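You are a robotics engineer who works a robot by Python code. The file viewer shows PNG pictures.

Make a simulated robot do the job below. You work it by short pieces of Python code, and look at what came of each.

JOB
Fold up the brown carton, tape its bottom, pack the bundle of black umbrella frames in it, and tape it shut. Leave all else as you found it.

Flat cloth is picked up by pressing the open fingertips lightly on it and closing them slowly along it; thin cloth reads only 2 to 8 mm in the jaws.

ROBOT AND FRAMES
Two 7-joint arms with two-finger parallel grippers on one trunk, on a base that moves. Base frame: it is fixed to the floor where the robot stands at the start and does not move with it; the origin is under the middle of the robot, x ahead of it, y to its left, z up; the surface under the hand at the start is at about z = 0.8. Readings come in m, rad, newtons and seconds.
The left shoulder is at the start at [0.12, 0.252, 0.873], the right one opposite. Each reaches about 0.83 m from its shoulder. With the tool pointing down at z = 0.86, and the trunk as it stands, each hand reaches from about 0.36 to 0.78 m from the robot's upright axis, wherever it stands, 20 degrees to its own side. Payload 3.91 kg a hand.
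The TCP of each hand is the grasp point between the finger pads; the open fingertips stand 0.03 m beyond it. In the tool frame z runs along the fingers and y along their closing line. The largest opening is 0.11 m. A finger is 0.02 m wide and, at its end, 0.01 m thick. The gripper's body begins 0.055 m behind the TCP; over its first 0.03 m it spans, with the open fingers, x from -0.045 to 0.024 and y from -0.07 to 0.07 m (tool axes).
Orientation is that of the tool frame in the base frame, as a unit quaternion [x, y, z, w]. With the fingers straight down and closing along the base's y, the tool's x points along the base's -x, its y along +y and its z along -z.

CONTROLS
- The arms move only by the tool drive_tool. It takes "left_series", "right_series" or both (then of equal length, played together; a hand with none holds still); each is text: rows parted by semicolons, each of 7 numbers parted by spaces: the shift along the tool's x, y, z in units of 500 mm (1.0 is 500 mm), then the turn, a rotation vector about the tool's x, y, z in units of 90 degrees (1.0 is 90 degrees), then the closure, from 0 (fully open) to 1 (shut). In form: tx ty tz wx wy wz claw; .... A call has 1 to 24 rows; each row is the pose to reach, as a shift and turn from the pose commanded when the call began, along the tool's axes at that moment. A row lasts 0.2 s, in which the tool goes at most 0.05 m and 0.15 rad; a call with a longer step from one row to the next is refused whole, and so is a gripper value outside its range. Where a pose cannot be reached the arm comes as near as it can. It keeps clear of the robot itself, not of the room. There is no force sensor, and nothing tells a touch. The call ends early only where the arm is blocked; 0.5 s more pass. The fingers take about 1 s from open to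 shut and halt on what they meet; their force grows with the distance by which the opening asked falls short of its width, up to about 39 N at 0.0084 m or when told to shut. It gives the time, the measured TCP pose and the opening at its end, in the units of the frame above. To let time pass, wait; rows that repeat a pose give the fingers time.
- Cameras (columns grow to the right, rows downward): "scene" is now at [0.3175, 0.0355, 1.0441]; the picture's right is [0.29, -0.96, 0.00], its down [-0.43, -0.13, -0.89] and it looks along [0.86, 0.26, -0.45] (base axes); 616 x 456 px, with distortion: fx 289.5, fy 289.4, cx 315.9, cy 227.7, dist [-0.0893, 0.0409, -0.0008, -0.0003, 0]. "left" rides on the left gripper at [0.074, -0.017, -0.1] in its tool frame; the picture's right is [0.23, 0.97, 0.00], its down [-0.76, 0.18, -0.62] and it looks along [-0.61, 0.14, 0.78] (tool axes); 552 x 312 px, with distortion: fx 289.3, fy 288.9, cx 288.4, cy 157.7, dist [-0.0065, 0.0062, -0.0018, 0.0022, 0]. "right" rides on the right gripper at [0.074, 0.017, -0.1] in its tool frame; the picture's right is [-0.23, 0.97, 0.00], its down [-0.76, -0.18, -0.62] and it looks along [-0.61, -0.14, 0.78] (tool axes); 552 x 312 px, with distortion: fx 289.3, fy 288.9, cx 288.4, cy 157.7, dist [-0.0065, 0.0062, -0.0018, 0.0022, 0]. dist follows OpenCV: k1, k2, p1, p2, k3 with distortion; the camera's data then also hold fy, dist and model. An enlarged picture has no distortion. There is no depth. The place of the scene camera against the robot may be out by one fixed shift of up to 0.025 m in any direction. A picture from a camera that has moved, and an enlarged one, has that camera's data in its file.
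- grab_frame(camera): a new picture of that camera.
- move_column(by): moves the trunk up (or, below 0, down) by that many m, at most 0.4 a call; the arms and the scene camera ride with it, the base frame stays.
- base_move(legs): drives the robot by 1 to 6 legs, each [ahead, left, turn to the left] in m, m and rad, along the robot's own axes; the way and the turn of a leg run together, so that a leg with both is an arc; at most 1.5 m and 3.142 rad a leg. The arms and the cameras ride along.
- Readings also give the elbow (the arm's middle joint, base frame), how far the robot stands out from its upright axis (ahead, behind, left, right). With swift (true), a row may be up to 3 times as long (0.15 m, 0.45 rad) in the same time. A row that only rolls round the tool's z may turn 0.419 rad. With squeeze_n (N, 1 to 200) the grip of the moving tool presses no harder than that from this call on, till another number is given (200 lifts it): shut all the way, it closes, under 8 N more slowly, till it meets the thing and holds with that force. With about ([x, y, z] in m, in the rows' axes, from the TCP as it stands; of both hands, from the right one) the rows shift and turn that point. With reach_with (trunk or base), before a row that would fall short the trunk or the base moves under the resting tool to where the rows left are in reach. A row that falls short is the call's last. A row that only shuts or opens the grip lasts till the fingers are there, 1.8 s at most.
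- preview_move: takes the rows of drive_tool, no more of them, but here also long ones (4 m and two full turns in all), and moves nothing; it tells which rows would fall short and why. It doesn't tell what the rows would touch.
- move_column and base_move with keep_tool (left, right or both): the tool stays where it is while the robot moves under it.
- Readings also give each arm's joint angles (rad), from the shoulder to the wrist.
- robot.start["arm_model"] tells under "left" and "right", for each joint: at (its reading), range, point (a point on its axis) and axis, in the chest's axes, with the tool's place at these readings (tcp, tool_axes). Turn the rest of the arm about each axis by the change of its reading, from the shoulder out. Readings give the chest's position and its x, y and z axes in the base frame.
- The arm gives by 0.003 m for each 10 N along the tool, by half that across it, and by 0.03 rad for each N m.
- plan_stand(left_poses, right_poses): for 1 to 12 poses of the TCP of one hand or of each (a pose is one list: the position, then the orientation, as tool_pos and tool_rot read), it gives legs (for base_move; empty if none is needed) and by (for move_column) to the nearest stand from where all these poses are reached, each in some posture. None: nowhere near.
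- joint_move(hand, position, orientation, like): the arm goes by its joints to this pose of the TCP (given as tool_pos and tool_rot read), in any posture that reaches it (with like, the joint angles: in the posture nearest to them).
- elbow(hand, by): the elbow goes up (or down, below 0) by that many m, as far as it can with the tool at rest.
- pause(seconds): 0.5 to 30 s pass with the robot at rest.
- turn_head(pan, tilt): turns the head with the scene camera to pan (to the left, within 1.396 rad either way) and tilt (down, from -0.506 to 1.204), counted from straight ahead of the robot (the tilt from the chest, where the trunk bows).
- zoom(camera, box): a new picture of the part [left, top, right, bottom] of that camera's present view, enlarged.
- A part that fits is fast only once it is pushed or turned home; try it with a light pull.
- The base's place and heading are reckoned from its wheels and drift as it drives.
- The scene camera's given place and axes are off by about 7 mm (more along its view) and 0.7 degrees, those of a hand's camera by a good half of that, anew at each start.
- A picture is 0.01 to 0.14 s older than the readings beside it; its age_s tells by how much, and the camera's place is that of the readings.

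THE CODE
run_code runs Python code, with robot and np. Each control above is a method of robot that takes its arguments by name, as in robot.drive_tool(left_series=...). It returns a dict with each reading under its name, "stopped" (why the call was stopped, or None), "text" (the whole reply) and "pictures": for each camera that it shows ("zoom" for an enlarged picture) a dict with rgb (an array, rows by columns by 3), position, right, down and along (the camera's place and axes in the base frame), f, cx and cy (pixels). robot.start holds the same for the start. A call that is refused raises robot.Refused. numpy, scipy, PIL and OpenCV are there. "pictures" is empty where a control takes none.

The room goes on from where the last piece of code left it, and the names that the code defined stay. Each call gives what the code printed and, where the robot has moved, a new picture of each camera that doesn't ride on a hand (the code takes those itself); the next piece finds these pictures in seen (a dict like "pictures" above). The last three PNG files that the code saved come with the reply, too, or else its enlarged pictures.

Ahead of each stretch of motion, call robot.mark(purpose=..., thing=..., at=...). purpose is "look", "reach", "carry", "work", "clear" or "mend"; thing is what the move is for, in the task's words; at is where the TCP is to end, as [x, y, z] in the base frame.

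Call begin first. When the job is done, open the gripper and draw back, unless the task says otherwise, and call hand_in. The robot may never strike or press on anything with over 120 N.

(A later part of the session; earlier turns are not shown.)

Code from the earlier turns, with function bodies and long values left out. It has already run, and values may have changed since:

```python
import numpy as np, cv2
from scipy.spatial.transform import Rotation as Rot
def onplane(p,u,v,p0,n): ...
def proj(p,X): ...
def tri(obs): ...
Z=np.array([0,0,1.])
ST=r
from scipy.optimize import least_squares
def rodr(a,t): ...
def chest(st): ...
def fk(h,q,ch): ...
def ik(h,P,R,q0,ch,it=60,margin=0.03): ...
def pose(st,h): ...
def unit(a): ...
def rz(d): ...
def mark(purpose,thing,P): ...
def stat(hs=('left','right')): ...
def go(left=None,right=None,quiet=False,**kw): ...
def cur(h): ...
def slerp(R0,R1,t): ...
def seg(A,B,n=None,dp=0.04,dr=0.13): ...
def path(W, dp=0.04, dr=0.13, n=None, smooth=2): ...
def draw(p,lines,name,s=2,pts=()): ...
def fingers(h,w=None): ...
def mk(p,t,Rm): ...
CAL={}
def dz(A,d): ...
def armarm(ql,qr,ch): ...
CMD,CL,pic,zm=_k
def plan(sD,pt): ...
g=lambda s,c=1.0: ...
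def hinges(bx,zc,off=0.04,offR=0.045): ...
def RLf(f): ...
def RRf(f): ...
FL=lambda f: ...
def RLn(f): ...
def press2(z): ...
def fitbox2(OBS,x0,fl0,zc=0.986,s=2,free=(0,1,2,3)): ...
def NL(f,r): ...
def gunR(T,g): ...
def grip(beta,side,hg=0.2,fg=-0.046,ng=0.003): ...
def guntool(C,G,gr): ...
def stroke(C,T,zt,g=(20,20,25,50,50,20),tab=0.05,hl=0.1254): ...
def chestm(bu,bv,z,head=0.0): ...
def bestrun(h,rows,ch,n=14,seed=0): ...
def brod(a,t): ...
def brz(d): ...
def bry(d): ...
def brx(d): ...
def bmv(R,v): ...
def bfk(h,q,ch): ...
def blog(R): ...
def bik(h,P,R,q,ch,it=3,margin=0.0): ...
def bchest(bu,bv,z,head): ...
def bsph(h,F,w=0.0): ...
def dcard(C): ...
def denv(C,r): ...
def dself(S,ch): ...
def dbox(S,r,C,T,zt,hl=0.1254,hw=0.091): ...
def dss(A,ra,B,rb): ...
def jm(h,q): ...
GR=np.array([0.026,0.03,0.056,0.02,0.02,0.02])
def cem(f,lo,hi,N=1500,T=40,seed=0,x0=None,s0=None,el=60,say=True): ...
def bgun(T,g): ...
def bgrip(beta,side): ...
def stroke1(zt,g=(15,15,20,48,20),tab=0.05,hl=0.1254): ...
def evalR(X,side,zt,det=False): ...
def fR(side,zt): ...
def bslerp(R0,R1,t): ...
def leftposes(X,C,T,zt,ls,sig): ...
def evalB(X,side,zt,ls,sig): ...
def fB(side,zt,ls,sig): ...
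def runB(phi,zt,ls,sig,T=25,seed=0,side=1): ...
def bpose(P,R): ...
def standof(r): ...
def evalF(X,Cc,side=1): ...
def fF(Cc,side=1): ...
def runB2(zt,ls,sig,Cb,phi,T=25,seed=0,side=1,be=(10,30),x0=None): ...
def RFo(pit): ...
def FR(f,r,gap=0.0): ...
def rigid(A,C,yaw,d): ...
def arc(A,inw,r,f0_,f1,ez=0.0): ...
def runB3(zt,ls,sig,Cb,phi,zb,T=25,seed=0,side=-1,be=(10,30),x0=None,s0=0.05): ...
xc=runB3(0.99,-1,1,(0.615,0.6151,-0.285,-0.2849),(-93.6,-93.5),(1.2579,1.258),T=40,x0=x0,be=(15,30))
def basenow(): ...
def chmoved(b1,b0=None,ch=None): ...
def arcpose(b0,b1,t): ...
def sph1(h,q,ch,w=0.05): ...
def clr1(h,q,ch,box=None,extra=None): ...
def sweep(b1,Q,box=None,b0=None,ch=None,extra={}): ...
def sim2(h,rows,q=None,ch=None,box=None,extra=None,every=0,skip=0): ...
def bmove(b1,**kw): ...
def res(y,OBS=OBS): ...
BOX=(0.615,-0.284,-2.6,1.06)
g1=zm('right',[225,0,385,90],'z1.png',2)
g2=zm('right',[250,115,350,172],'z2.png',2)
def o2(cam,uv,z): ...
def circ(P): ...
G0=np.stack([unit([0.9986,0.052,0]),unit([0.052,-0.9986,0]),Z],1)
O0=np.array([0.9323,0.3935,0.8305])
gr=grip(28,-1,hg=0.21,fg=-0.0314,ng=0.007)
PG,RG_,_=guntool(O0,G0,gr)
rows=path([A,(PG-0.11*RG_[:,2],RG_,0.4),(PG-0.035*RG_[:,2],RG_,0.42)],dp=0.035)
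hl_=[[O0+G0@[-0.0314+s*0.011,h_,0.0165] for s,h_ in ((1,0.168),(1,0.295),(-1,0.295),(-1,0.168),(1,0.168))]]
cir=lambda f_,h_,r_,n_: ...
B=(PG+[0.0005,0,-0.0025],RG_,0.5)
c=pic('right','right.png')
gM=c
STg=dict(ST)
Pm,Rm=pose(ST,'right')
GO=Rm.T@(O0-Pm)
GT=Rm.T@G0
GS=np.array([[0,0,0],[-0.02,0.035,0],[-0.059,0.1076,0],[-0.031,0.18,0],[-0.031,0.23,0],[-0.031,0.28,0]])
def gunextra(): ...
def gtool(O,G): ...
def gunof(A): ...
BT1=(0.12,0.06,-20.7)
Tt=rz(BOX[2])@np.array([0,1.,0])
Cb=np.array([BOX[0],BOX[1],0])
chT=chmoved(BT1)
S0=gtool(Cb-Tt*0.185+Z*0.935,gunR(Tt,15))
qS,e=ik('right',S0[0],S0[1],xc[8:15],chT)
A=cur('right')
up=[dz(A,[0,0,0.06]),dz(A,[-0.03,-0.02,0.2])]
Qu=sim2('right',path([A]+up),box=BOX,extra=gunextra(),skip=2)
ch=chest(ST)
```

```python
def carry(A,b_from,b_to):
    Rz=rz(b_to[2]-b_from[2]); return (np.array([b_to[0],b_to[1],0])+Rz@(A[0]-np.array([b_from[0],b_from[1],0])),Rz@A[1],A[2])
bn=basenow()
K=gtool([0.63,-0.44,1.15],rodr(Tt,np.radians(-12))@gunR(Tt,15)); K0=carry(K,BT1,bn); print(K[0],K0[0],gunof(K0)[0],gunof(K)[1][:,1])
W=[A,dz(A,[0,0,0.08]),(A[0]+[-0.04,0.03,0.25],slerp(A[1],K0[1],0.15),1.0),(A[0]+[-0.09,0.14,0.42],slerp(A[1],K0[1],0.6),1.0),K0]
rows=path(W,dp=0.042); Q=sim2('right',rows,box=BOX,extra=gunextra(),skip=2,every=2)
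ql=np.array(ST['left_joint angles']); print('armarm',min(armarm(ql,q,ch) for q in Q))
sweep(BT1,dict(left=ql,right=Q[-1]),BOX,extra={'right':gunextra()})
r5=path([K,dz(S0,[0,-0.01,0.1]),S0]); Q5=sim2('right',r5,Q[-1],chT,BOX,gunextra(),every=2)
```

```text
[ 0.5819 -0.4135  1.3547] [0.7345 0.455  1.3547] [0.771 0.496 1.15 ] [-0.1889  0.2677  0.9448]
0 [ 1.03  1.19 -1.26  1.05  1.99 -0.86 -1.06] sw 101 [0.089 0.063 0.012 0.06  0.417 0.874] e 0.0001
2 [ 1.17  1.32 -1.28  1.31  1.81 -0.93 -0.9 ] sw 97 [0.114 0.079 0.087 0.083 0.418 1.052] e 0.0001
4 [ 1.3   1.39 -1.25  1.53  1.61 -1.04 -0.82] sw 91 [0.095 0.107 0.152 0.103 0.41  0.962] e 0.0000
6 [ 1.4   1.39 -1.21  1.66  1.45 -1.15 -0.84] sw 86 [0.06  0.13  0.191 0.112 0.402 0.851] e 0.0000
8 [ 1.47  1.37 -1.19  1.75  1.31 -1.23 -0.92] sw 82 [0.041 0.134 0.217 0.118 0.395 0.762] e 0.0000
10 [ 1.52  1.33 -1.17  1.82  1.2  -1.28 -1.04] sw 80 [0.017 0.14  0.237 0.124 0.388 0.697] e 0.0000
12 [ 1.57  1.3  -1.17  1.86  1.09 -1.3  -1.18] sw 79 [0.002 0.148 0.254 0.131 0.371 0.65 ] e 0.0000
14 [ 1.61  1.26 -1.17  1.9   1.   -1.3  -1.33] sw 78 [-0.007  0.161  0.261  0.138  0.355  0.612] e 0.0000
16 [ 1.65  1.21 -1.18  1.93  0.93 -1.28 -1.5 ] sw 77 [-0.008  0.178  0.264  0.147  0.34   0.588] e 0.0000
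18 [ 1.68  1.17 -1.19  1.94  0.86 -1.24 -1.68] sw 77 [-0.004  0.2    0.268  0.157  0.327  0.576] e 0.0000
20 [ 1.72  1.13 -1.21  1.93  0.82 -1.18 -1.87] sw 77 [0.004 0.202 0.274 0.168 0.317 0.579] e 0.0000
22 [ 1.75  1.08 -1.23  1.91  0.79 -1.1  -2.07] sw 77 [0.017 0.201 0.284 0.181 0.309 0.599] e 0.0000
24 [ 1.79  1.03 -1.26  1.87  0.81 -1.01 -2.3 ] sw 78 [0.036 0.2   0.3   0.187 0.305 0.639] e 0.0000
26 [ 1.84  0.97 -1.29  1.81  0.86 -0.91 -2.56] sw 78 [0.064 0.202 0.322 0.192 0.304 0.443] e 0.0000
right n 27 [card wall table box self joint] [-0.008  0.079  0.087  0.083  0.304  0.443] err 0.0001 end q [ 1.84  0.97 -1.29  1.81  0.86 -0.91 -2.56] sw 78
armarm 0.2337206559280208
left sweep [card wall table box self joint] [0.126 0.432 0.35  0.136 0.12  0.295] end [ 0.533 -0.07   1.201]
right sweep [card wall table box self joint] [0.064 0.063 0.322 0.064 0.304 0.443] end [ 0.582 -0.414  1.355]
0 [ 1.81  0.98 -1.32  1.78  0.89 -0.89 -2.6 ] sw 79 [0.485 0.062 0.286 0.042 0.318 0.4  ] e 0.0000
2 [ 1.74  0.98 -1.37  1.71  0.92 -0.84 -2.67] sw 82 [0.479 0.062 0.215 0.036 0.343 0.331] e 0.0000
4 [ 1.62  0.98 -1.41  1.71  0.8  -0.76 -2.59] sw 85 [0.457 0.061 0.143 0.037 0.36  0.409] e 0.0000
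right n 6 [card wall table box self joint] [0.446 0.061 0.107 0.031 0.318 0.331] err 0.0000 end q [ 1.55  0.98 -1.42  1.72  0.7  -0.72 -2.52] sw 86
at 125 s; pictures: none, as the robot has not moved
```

```python
K=gtool([0.64,-0.44,1.165],rodr(Tt,np.radians(-12))@gunR(Tt,15)); K0=carry(K,BT1,bn)
W=[A,dz(A,[0,0,0.08]),(A[0]+[-0.02,0.02,0.27],slerp(A[1],K0[1],0.08),1.0),(A[0]+[-0.06,0.11,0.51],slerp(A[1],K0[1],0.45),1.0),K0]
rows=path(W,dp=0.045,dr=0.14); Q=sim2('right',rows,box=BOX,extra=gunextra(),skip=2,every=3)
sweep(BT1,dict(left=ql,right=Q[-1]),BOX,extra={'right':gunextra()})
```

```text
0 [ 1.03  1.2  -1.26  1.06  1.98 -0.87 -1.05] sw 101 [0.09  0.063 0.016 0.061 0.418 0.878] e 0.0001
3 [ 1.26  1.36 -1.24  1.37  1.77 -1.05 -0.83] sw 92 [0.123 0.079 0.144 0.097 0.418 0.955] e 0.0000
6 [ 1.5   1.36 -1.15  1.55  1.54 -1.33 -0.84] sw 79 [0.079 0.114 0.255 0.122 0.407 0.681] e 0.0000
9 [ 1.68  1.25 -1.1   1.61  1.35 -1.5  -1.04] sw 71 [0.095 0.123 0.325 0.149 0.396 0.502] e 0.0000
12 [ 1.8   1.15 -1.1   1.65  1.2  -1.55 -1.3 ] sw 68 [0.105 0.137 0.367 0.177 0.362 0.457] e 0.0000
15 [ 1.85  1.09 -1.13  1.72  1.07 -1.48 -1.56] sw 69 [0.094 0.164 0.367 0.186 0.336 0.524] e 0.0000
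18 [ 1.86  1.05 -1.17  1.78  0.97 -1.35 -1.83] sw 72 [0.076 0.202 0.35  0.189 0.317 0.656] e 0.0000
21 [ 1.85  1.01 -1.22  1.81  0.88 -1.18 -2.11] sw 75 [0.062 0.2   0.333 0.191 0.306 0.705] e 0.0000
24 [ 1.86  0.96 -1.27  1.78  0.87 -0.98 -2.46] sw 77 [0.071 0.199 0.333 0.194 0.304 0.544] e 0.0000
right n 26 [card wall table box self joint] [0.061 0.072 0.102 0.086 0.304 0.409] err 0.0001 end q [ 1.87  0.93 -1.29  1.75  0.89 -0.92 -2.59] sw 78
left sweep [card wall table box self joint] [0.126 0.432 0.35  0.136 0.12  0.295] end [ 0.533 -0.07   1.201]
right sweep [card wall table box self joint] [0.081 0.067 0.337 0.079 0.305 0.409] end [ 0.592 -0.414  1.37 ]
at 125 s; pictures: none, as the robot has not moved
```

```python
mark('carry','tape gun',K0[0])
go(right=rows[:4])
c=pic('right','right.png'); z1=zm('scene',[500,150,616,300],'z1.png',2)
print(np.abs(c['rgb'][:180,140:380].astype(int)-gM['rgb'][:180,140:380]).mean())
```

```text
right P [0.9003 0.1916 1.0135] err mm [-1.8 -0.8  0.7] deg [-0.7 -0.3  0.2] w 0.0218 q [ 1.25  1.37 -1.21  1.39  1.75 -1.07 -0.82] sw 91 clr [0.128 0.072 0.248 0.939]
t 126.1 chest [0.1674 0.0993 1.257 ] out [0.506, 0.28, 0.429, 0.667]
26.366072530864198
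at 126 s; pictures: scene, right.png, z1.png
```

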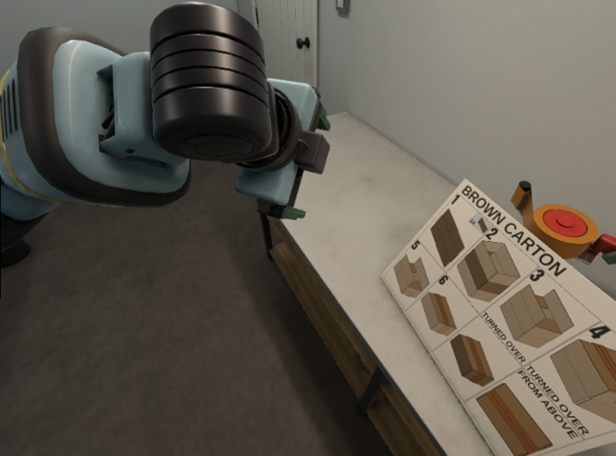

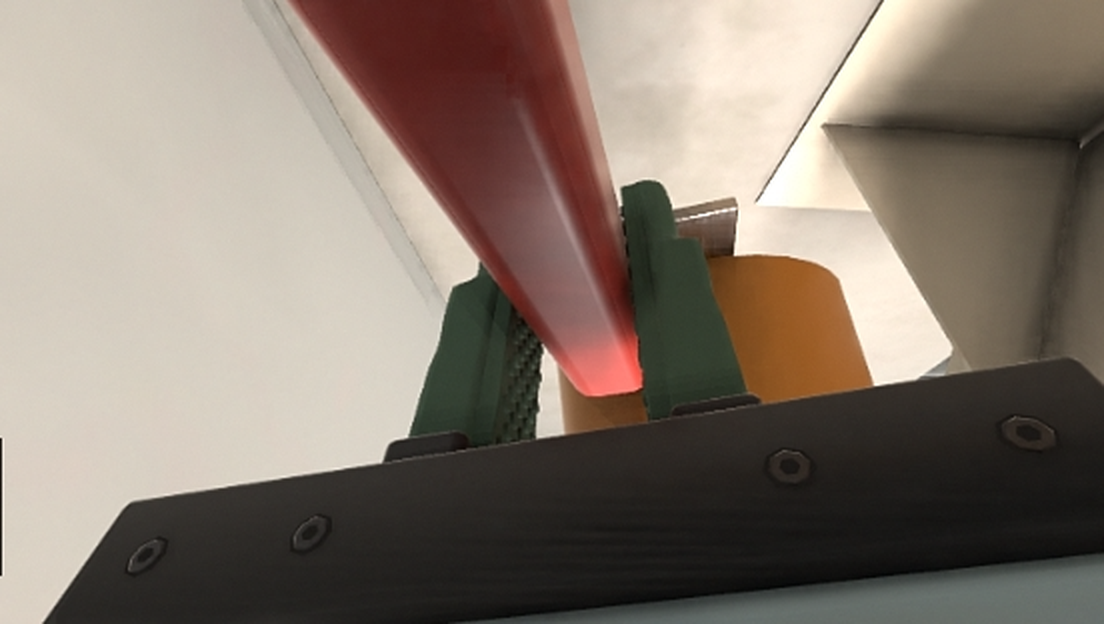

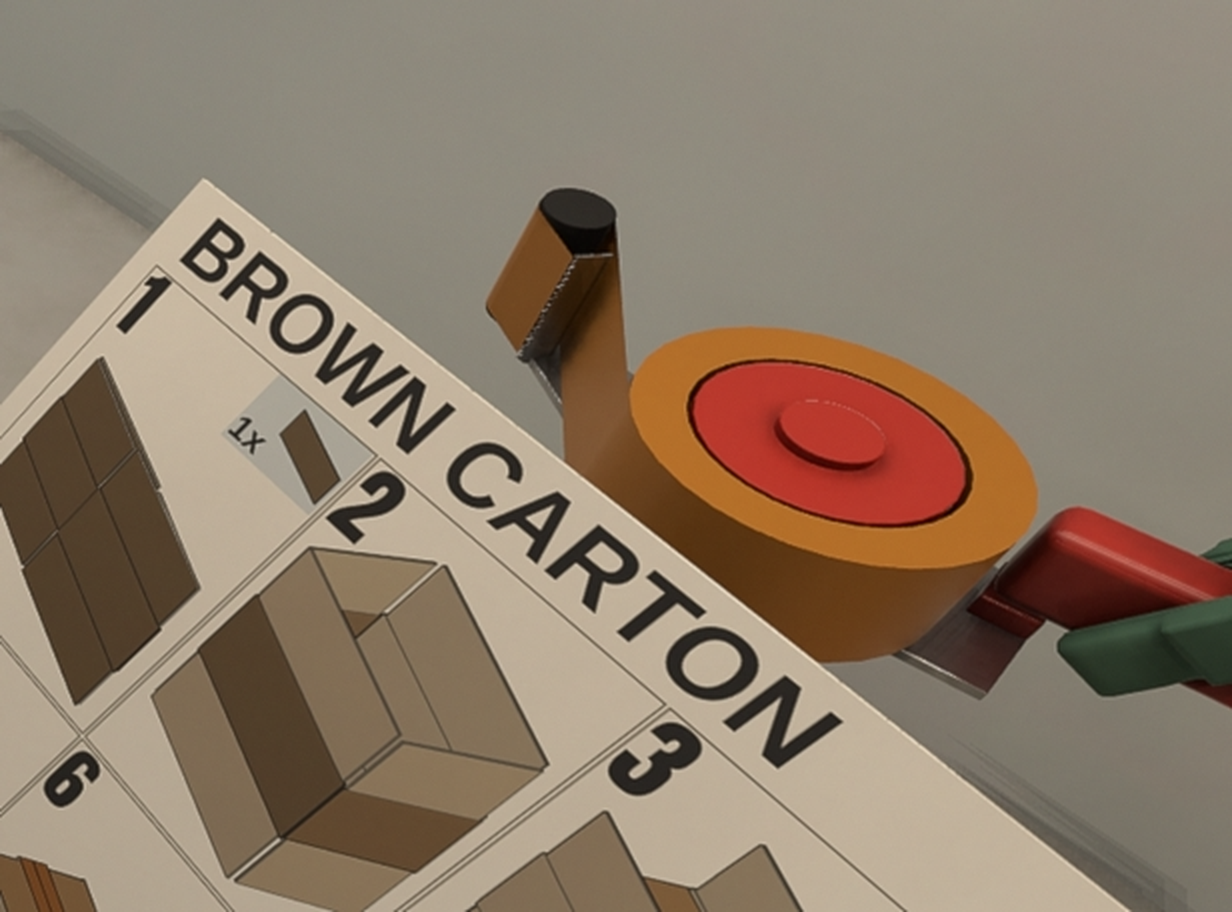

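```python
GC=[(z1,pose(ST,'right'))]
go(right=rows[4:])
z2=zm('scene',[440,0,616,160],'z1.png',2); GC.append((z2,pose(ST,'right')))
sweep(BT1,{h:np.array(ST[h+'_joint angles']) for h in ('left','right')},BOX,extra={'right':gunextra()})
```

```text
right P [0.7346 0.465  1.37  ] err mm [-2.1  0.3  0.3] deg [0.1 0.3 0.1] w 0.0218 q [ 1.88  0.94 -1.28  1.76  0.89 -0.93 -2.59] sw 77 clr [0.156 0.258 0.405 0.414]
t 131.0 chest [0.1674 0.0989 1.2575] out [0.644, 0.28, 0.429, 0.578]
left sweep [card wall table box self joint] [0.125 0.43  0.348 0.135 0.117 0.29 ] end [ 0.533 -0.07   1.2  ]
right sweep [card wall table box self joint] [0.08  0.066 0.337 0.079 0.302 0.414] end [ 0.591 -0.412  1.37 ]
at 131 s; pictures: scene, z1.png
```

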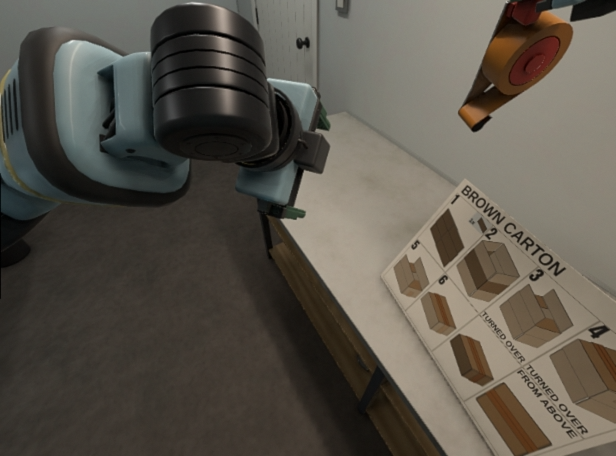

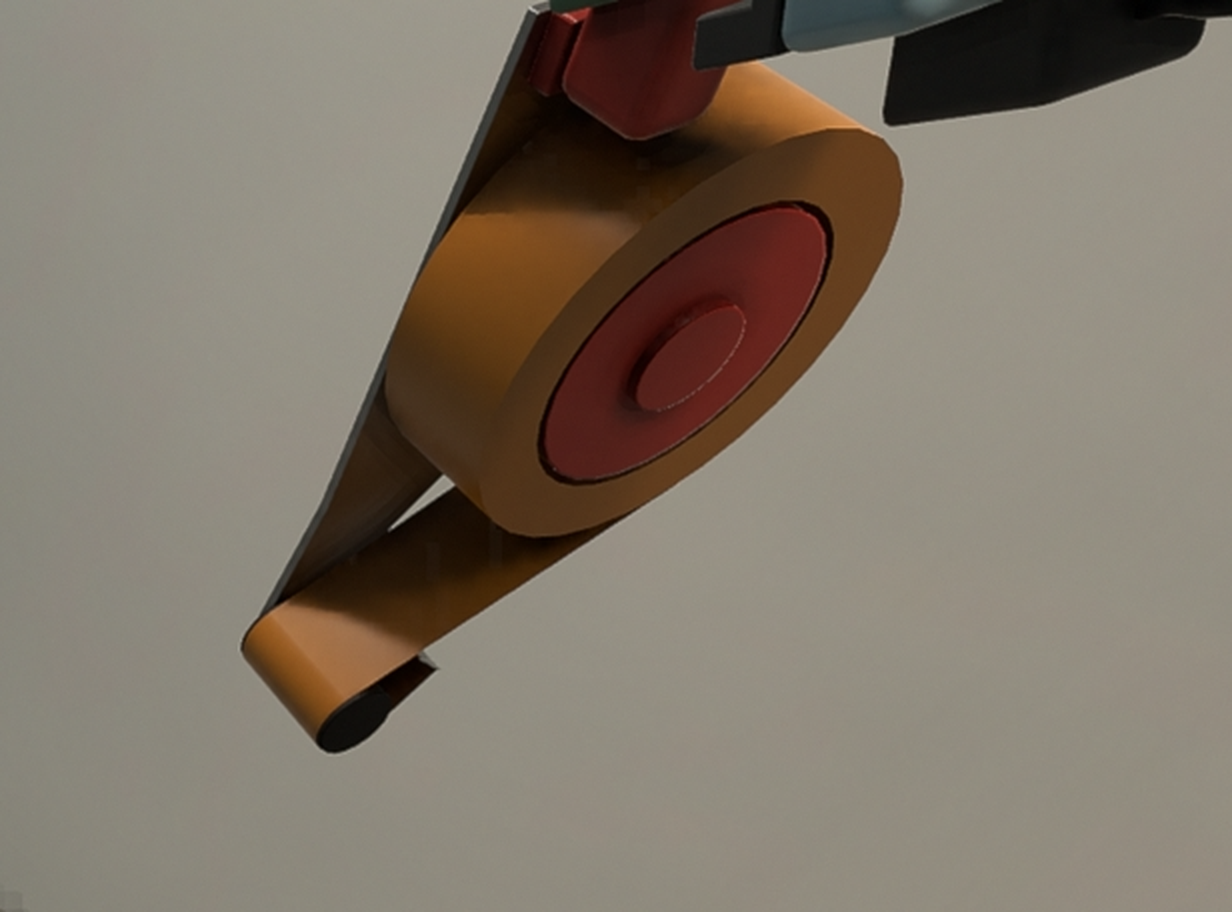

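```python
for uv in [(352,185),(347,235)]: print('plate edge',np.round(G0.T@(o2(g2,uv,0.803)-O0),4))
print('plate edge',np.round(G0.T@(o2(g1,(360,530),0.803)-O0),4))
mark('carry','tape gun',K[0])
r=bmove((BT1[0],BT1[1],BT1[2]-1.0)); stat()
a=pic('scene','s.png'); b=pic('left','left.png'); c=pic('right','right.png')
```

```text
plate edge [ 0.0012  0.0214 -0.0275]
plate edge [ 0.0039  0.0101 -0.0275]
plate edge [-0.0116  0.133  -0.0275]
stopped None base [  0.125   0.058 -20.647]
left P [ 0.5355 -0.0687  1.2008] err mm [0. 0. 0.] deg [0. 0. 0.] w 0.1099 q [ 1.57  0.41 -1.15  2.16  0.88 -1.72 -0.39] sw 72 clr [0.128 0.423 0.344 0.29 ]
right P [ 0.5949 -0.4102  1.3695] err mm [0. 0. 0.] deg [0. 0. 0.] w 0.0218 q [ 1.87  0.94 -1.28  1.76  0.89 -0.92 -2.59] sw 78 clr [0.49  0.062 0.5   0.414]
t 135.1 chest [0.112  0.0616 1.2577] out [0.644, 0.28, 0.429, 0.578]
at 135 s; pictures: scene, s.png, left.png, right.png
```

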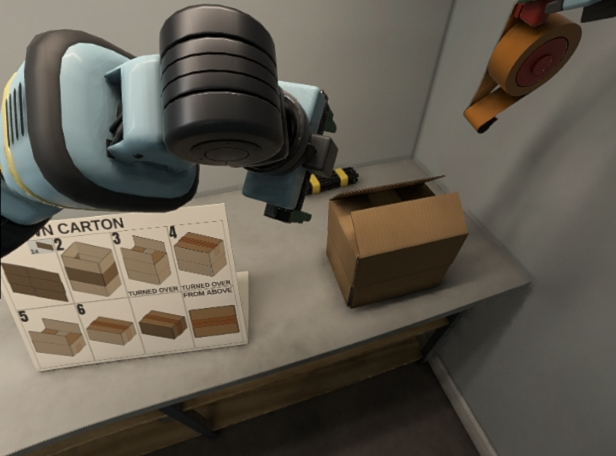

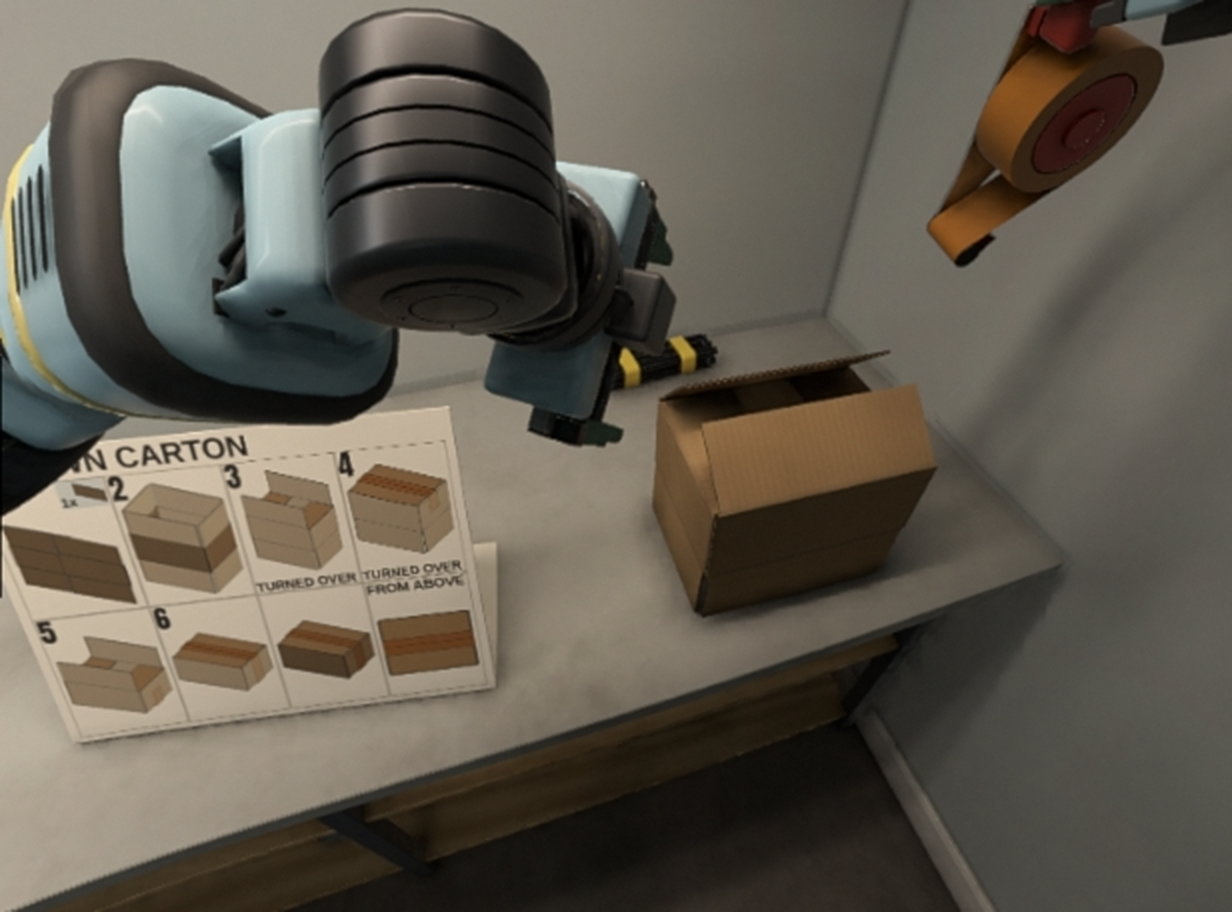

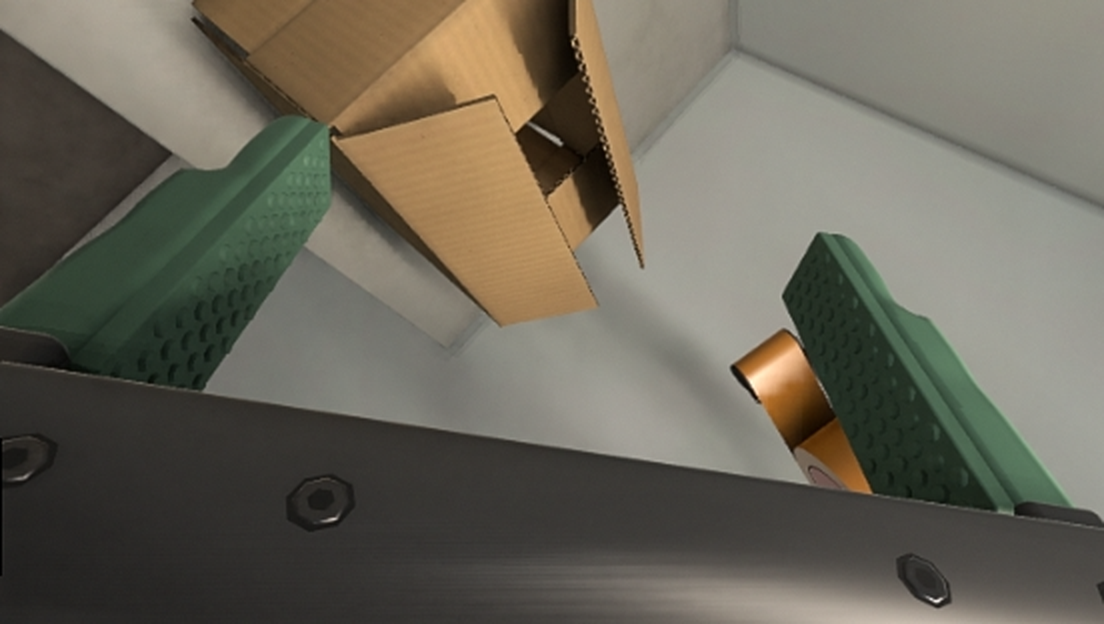

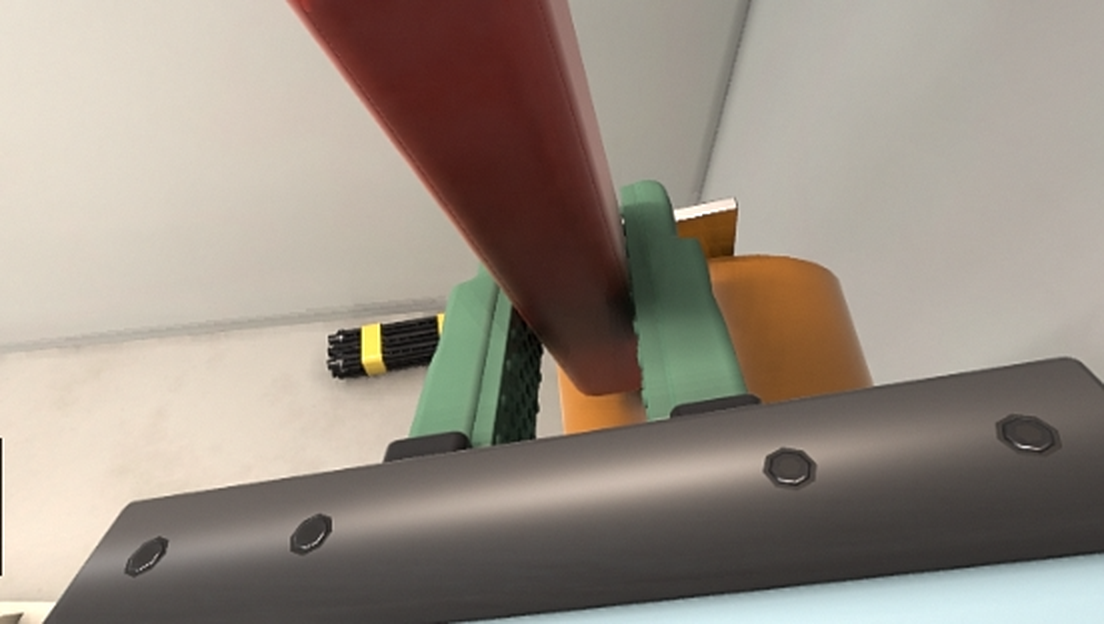

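```python
s1=zm('scene',[315,165,485,315],'z1.png',2); l1c=zm('left',[345,150,445,207],'z2.png',2); s2=zm('scene',[450,70,550,144],'z3.png',2); PR=pose(ST,'right')
```

```text
at 135 s; pictures: z1.png, z2.png, z3.png
```

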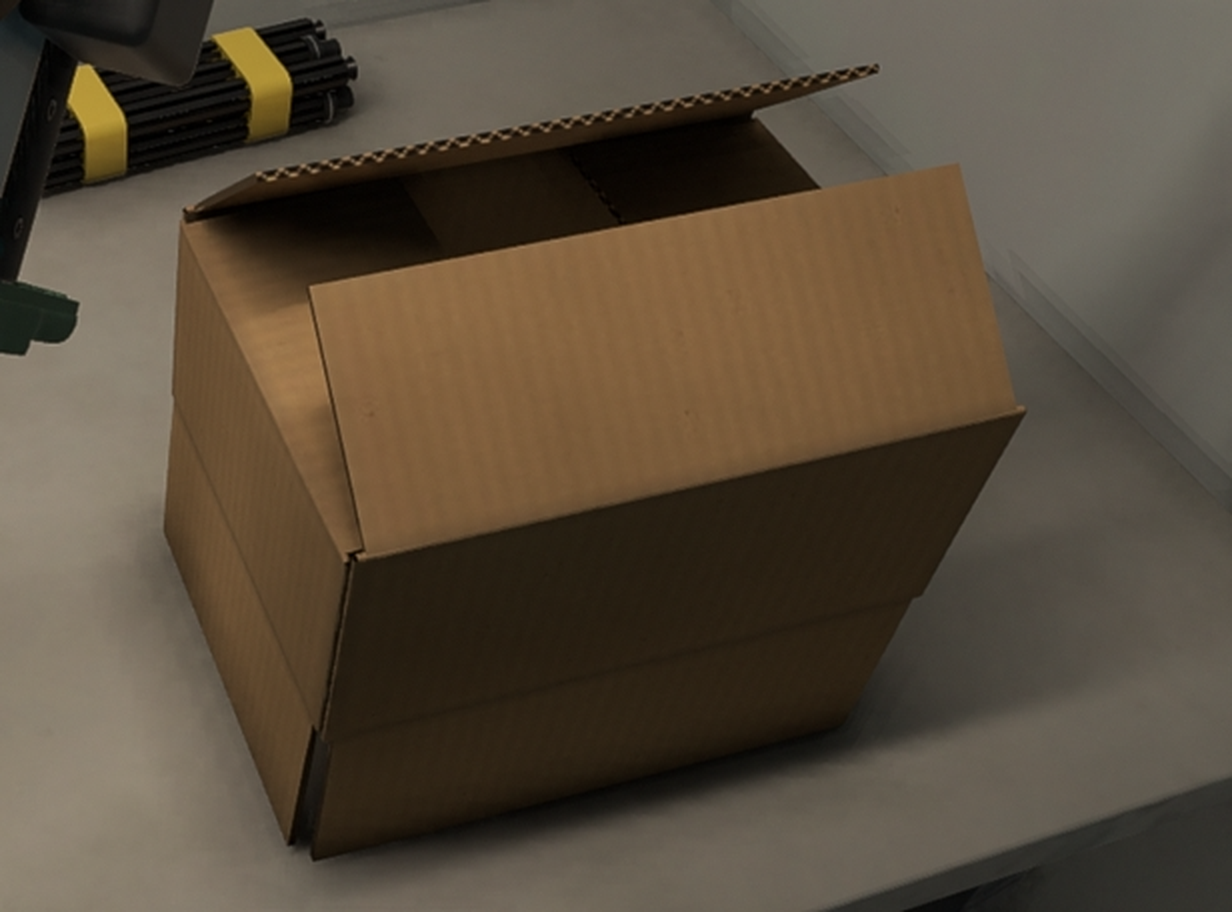

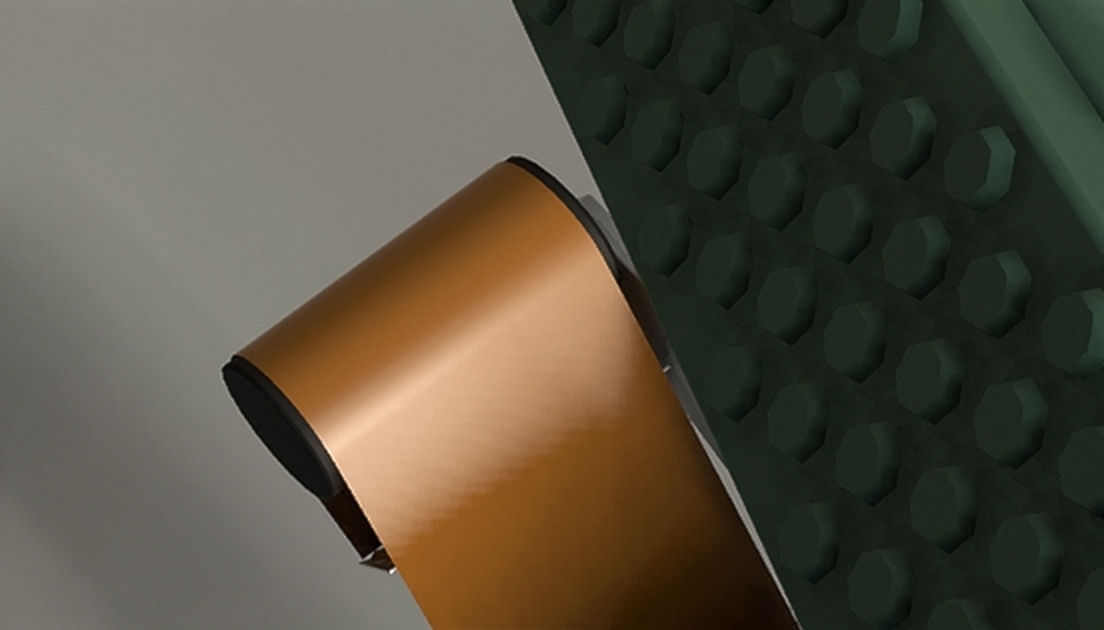

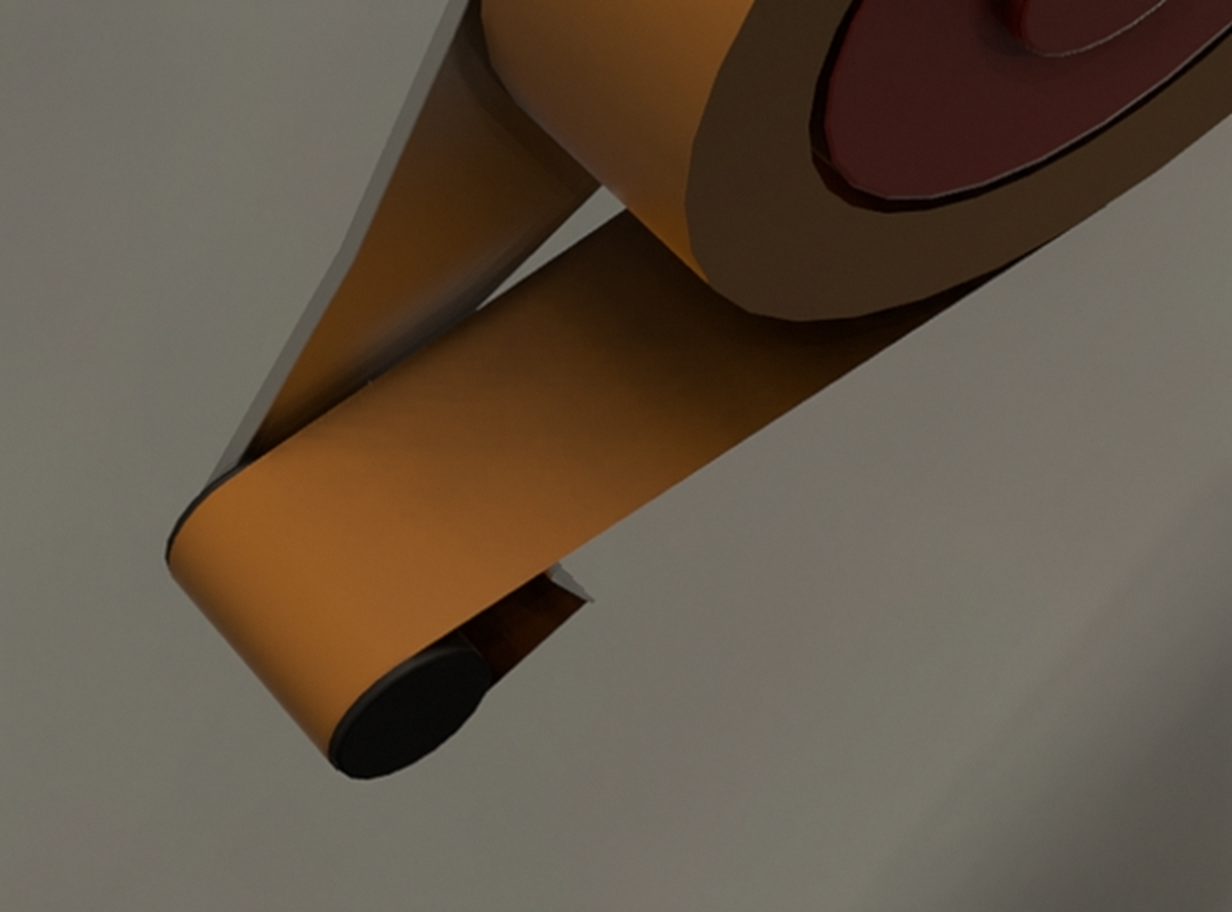

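```python
def intool(cam,PR_):
    P,R=PR_; q=dict(cam); q['position']=R.T@(cam['position']-P)
    for k in ('right','down','along'): q[k]=R.T@cam[k]
    return q
def t2(obs): return tri([(c_,uv[0]/2-0.25,uv[1]/2-0.25) for c_,uv in obs])
cA=intool(*GC[0]); cB=intool(*GC[1]); cL=intool(l1c,PR); cS=intool(s2,PR)
for nm,obs in (('roller end',[(cA,(578,208)),(cB,(357,722)),(cL,(275,433)),(cS,(410,713))]),('blade',[(cA,(573,255)),(cB,(439,670)),(cL,(360,560)),(cS,(595,602))]),('knob',[(cA,(833,432)),(cB,(690,357))])):
    Xt,e=t2(obs); print(nm,np.round(GT.T@(Xt-GO),4),e)
def fit2(OBS,y0,dims=None):
    def pt(y,k):
        C=np.array([y[0],y[1],y[3]]); A_=rz(y[2])@[0,1.,0]; B_=np.cross(A_,Z); hy,hx,F=dims or y[7:10]
        s=1 if k[0]=='F' else -1; f=np.radians(y[4] if s>0 else y[5]); sg=1 if k[2]=='+' else -1
        P=C+s*hy*B_+(sg*(hx+(0.0062 if k[1]=='c' else 0))+s*y[6])*A_
        if k[1]=='t': P=P+F*(-s*np.sin(f)*B_+np.cos(f)*Z)
        return P
    def res(y): return np.concatenate([(proj(cam,pt(y,k))[0]-np.array(uv)/2+0.25)/cam['f']*np.linalg.norm(pt(y,k)-cam['position'])*1000 for cam,k,uv in OBS])
    oo=least_squares(res,list(y0)+([] if dims else [0.086,0.118,0.085])); print(np.round(oo.x,4)); print(np.round(oo.fun,1)); return oo.x
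OBS=[(s1,'Ft+',(259,177)),(s1,'Ft-',(878,69)),(s1,'Nt+',(310,288)),(s1,'Nt-',(959,166)),(s1,'Nh+',(364,553)),(s1,'Nh-',(1016,409)),(s1,'Fh+',(197,211)),(s1,'Fh-',(750,113)),
(b,'Nt+',(495,98)),(b,'Nh+',(339,137)),(b,'Nt-',(598,305)),(b,'Nh-',(502,324)),(b,'Ft+',(574,37)),(b,'Ft-',(643,267))]
y=fit2(OBS,[0.615,-0.284,-2.6,0.988,45,50,0]); y2=fit2(OBS,[0.615,-0.284,-2.6,0.988,45,50,0],(0.0865,0.118,0.085))
print('card',o2(a,(495,687),0.803),o2(a,(78,741),0.803),'bench corner',o2(a,(1062,566),0.802),o2(a,(826,316),0.802))
```

```text
roller end [ 0.0026 -0.0001  0.0219] [0.0081, 0.0065, 0.0035, 0.003]
blade [-0.0231  0.0106  0.021 ] [0.0082, 0.0066, 0.0033, 0.0037]
knob [-0.0532  0.1035  0.0218] [0.006, 0.006]
[ 0.6169 -0.285  -2.7162  0.986  43.154  49.6305  0.0008  0.0858  0.1175
  0.085 ]
[ 0.  -0.2  0.8 -0.2  0.6 -0.4 -0.3 -0.2  1.  -1.  -0.8 -0.2  1.  -0.2
 -0.2  0.1 -0.4 -0.6 -1.2  0.9 -0.1  0.4  0.1 -0.6 -0.5 -2.  -0.1  0.9]
[ 0.6177 -0.2857 -2.6451  0.9855 43.6469 49.6352  0.0005]
[ 0.   0.1  1.2 -0.2  0.4 -0.   0.3 -0.1  0.9 -0.6 -0.1 -0.3  0.9 -0.7
  0.1 -0.7 -0.9 -0.9 -1.6  0.7 -0.   0.4  0.3 -0.7 -0.5 -2.6  0.   0.3]
card [0.5208 0.0811 0.803 ] [0.5894 0.4978 0.803 ] bench corner [ 0.4488 -0.6252  0.802 ] [ 1.0499 -0.6385  0.802 ]
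at 135 s; pictures: none, as the robot has not moved
```

```python
print(ST['head pan, tilt'],STg['head pan, tilt'])
for nm,c_ in (('B',cB),('S',cS)): print(nm,np.round(c_['position'],4),c_['f'],c_['cx'],c_['cy'],np.round(c_['along'],4))
for nm,obs in (('roller end',[(cL,(275,433)),(cS,(410,713))]),('blade',[(cL,(360,560)),(cS,(595,602))])):
    Xt,e=t2(obs); print(nm,np.round(GT.T@(Xt-GO),4),e)
for nm,obs in (('roller end',[(cA,(578,208)),(cB,(357,722))]),('blade',[(cA,(573,255)),(cB,(439,670))])):
    Xt,e=t2(obs); print(nm,np.round(GT.T@(Xt-GO),4),e)
for c_,uv in ((cA,(578,208)),(cB,(357,722)),(cL,(275,433)),(cS,(410,713))):
    Xt=onplane(c_,uv[0]/2-.25,uv[1]/2-.25,GO+GT@[0,0,0.0245],GT[:,2]); print(np.round(GT.T@(Xt-GO),4),np.round(proj(c_,GO+GT@[0,0,0.0245])[0]*2),uv)
print(CAL)
```

```text
[0.052, 0.799] [0.052, 0.799]
B [ 0.0232 -0.3689 -0.4139] 777.5 -272.6 640.8 [-0.5244 -0.0313  0.8509]
S [ 0.027  -0.3689 -0.4142] 1640.3 -778.6 939.4 [-0.5248 -0.0369  0.8504]
roller end [0.0019 0.0034 0.0235] [0.0004, 0.0004]
blade [-0.0261  0.0127  0.0216] [0.0, 0.0]
roller end [ 0.0062 -0.0032  0.0195] [0.0062, 0.0062]
blade [-0.0191  0.0075  0.0185] [0.0061, 0.0061]
[ 0.0061 -0.0074  0.0245] [591. 224.] (578, 208)
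[0.0129 0.0121 0.0245] [382. 737.] (357, 722)
[0.0051 0.0049 0.0245] [259. 428.] (275, 433)
[0.003  0.0053 0.0245] [417. 732.] (410, 713)
{'left': array([-0.0001,  0.0004,  0.0166, -0.0019, -0.0004, -0.0014]), 'right': array([-0.0009, -0.0005,  0.0043, -0.0005, -0.0008,  0.002 ]), 'scene': array([ 0.001 ,  0.0017,  0.0093,  0.0008, -0.0002, -0.0009])}
at 135 s; pictures: none, as the robot has not moved
```

```python
VIEWS=[(GC[0][0],GC[0][1],56.5,{'r':(578,208),'b':(573,255),'k':(833,432),'b2':(520,357)}),(GC[1][0],GC[1][1],56.5,{'r':(357,722),'b':(439,670),'k':(690,357)}),(s2,PR,-20.6,{'r':(410,713),'b':(595,602)}),(l1c,PR,None,{'r':(275,433),'b':(360,560),'r2':(560,218)})]
def gres(x):
    d=np.r_[x[:2],0]; Gt=GT@Rot.from_rotvec(x[5:8]).as_matrix(); go_=GO+GT@x[2:5]; r=[]
    PTS={'r':[0,0,0.0255],'r2':[0,0,-0.0255],'b':[x[8],x[9],0.025],'b2':[x[8],x[9],-0.025],'k':[-0.0589,0.1076,x[10]]}
    for cam,(P,R),hd,ob in VIEWS:
        cm=dict(cam)
        if hd is not None: cm['position']=cam['position']+d-rz(hd)@d
        for k,uv in ob.items():
            Xw=P+R@(go_+Gt@PTS[k]); r.append((proj(cm,Xw)[0]-np.array(uv)/2+0.25)/cm['f']*np.linalg.norm(Xw-cm['position'])*1000)
    return np.r_[np.concatenate(r),x[5:8]*50,(x[10]-0.029)*300]
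oo=least_squares(gres,[0,0,0,0,0,0,0,0,-0.0254,0.0125,0.029]); print(np.round(oo.x,4)); print(np.round(oo.fun,1))
```

```text
[ 0.0076 -0.0068  0.0033  0.0025 -0.0027  0.0102 -0.0058  0.0262 -0.0254
  0.0118  0.0284]
[ 0.4  1.6  1.1  1.4  0.7  0.9 -0.3  0.1 -1.4 -1.  -0.8 -1.3  0.2  0.3
  2.2  2.9  1.4  2.5 -0.  -1.8 -0.6 -0.9 -0.1 -0.4  0.5 -0.3  1.3 -0.2]
at 135 s; pictures: none, as the robot has not moved
```

```python
DW=np.r_[oo.x[:2],0]
GO=GO+GT@oo.x[2:5]; GT=GT@Rot.from_rotvec(oo.x[5:8]).as_matrix()
def fix(p,c):
    Rm=np.stack([p['right'],p['down'],p['along']],1); x=CAL[c]; d=DW-rz(basenow()[2])@DW if c=='scene' else 0
    return mk(p,p['position']+Rm@x[:3]+d,Rm@Rot.from_rotvec(x[3:]).as_matrix())
s1=zm('scene',[315,165,485,315])
OBS=[(s1,'Ft+',(259,177)),(s1,'Ft-',(878,69)),(s1,'Nt+',(310,288)),(s1,'Nt-',(959,166)),(s1,'Nh+',(364,553)),(s1,'Nh-',(1016,409)),(s1,'Fh+',(197,211)),(s1,'Fh-',(750,113)),
(b,'Nt+',(495,98)),(b,'Nh+',(339,137)),(b,'Nt-',(598,305)),(b,'Nh-',(502,324)),(b,'Ft+',(574,37)),(b,'Ft-',(643,267))]
y=fit2(OBS,[0.615,-0.284,-2.6,0.988,45,50,0])
Cb=np.array([y[0],y[1],0]); Tt=rz(y[2])@np.array([0,1.,0]); Nn=np.cross(Z,Tt)
for uv in [(353,555),(1021,410),(188,212)]:
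    P=o2(s1,uv,y[3]); print('post',round((P-Cb)@Tt,4),round((P-Cb)@Nn,4))
for uv in [(346,566),(182,225)]:
    P=o2(s1,uv,y[3]-0.003); print('wall',round((P-Cb)@Tt,4),round((P-Cb)@Nn,4))
```

```text
[ 0.6153 -0.2792 -2.7013  0.9911 43.256  49.67    0.0008  0.0846  0.1158
  0.0838]
[ 0.3  0.1  0.7  0.1  0.9 -0.4 -0.5 -0.1  1.2 -1.2 -0.9 -0.4  1.3 -0.1
 -0.3  0.3 -0.4 -0.9 -1.7  0.8  0.3  0.8  0.2 -0.1 -0.3 -2.5  0.3  1.1]
post 0.1203 0.0855
post -0.1185 0.0861
post 0.1214 -0.0851
wall 0.1228 0.0869
wall 0.1247 -0.0818
at 135 s; pictures: 341_zoom.png
```

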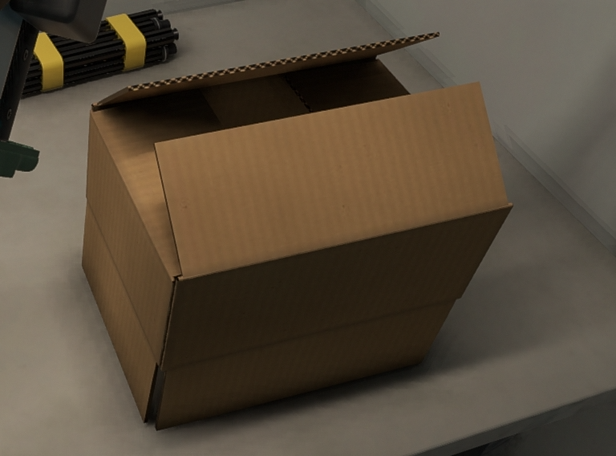

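```python
HYn,HXf,FL,HL=0.086,0.1175,0.085,0.124
def bpt(y,k,zc):
    C=np.array([y[0],y[1],zc]); A_=rz(y[2])@[0,1.,0]; B_=np.cross(A_,Z)
    s=1 if k[0]=='F' else -1; f=np.radians(y[3] if s>0 else y[4]); sg=1 if k[2]=='+' else -1
    P=C+s*HYn*B_+(sg*(HXf+(0.0045 if k[1]=='c' else 0))+s*y[5])*A_
    return P+FL*(-s*np.sin(f)*B_+np.cos(f)*Z) if k[1]=='t' else P
def fit3(OBS,y0,zc=0.9862):
    def res(y): return np.r_[np.concatenate([(proj(cam,bpt(y,k,zc))[0]-np.array(uv)/2+0.25)/cam['f']*np.linalg.norm(bpt(y,k,zc)-cam['position'])*1000 for cam,k,uv in OBS]),(y[3:5]-np.array(y0[3:5]))*0.02,y[5]*100]
    o_=least_squares(res,y0); print(np.round(o_.x,4),'rms %.1f'%np.sqrt((o_.fun**2).mean())); return o_.x
y1=fit3(OBS[:8],[0.615,-0.284,-2.6,45,50,0]); y2=fit3(OBS[8:],[0.615,-0.284,-2.6,45,50,0])
Cb=np.array([y1[0],y1[1],0])
for uv in [(353,555),(1021,410),(188,212)]:
    P=o2(s1,uv,0.9862); print('post',round((P-Cb)@Tt,4),round((P-Cb)@Nn,4))
for uv in [(346,566),(182,225)]:
    P=o2(s1,uv,0.983); print('wall',round((P-Cb)@Tt,4),round((P-Cb)@Nn,4))
```

```text
[ 0.6193 -0.2821 -2.7118 43.156  49.3919  0.0008] rms 0.4
[ 0.6176 -0.286  -2.7345 43.661  49.5253  0.    ] rms 0.6
post 0.1211 0.0861
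post -0.1205 0.0867
post 0.1222 -0.0865
wall 0.1236 0.0874
wall 0.1255 -0.0834
at 135 s; pictures: none, as the robot has not moved
```

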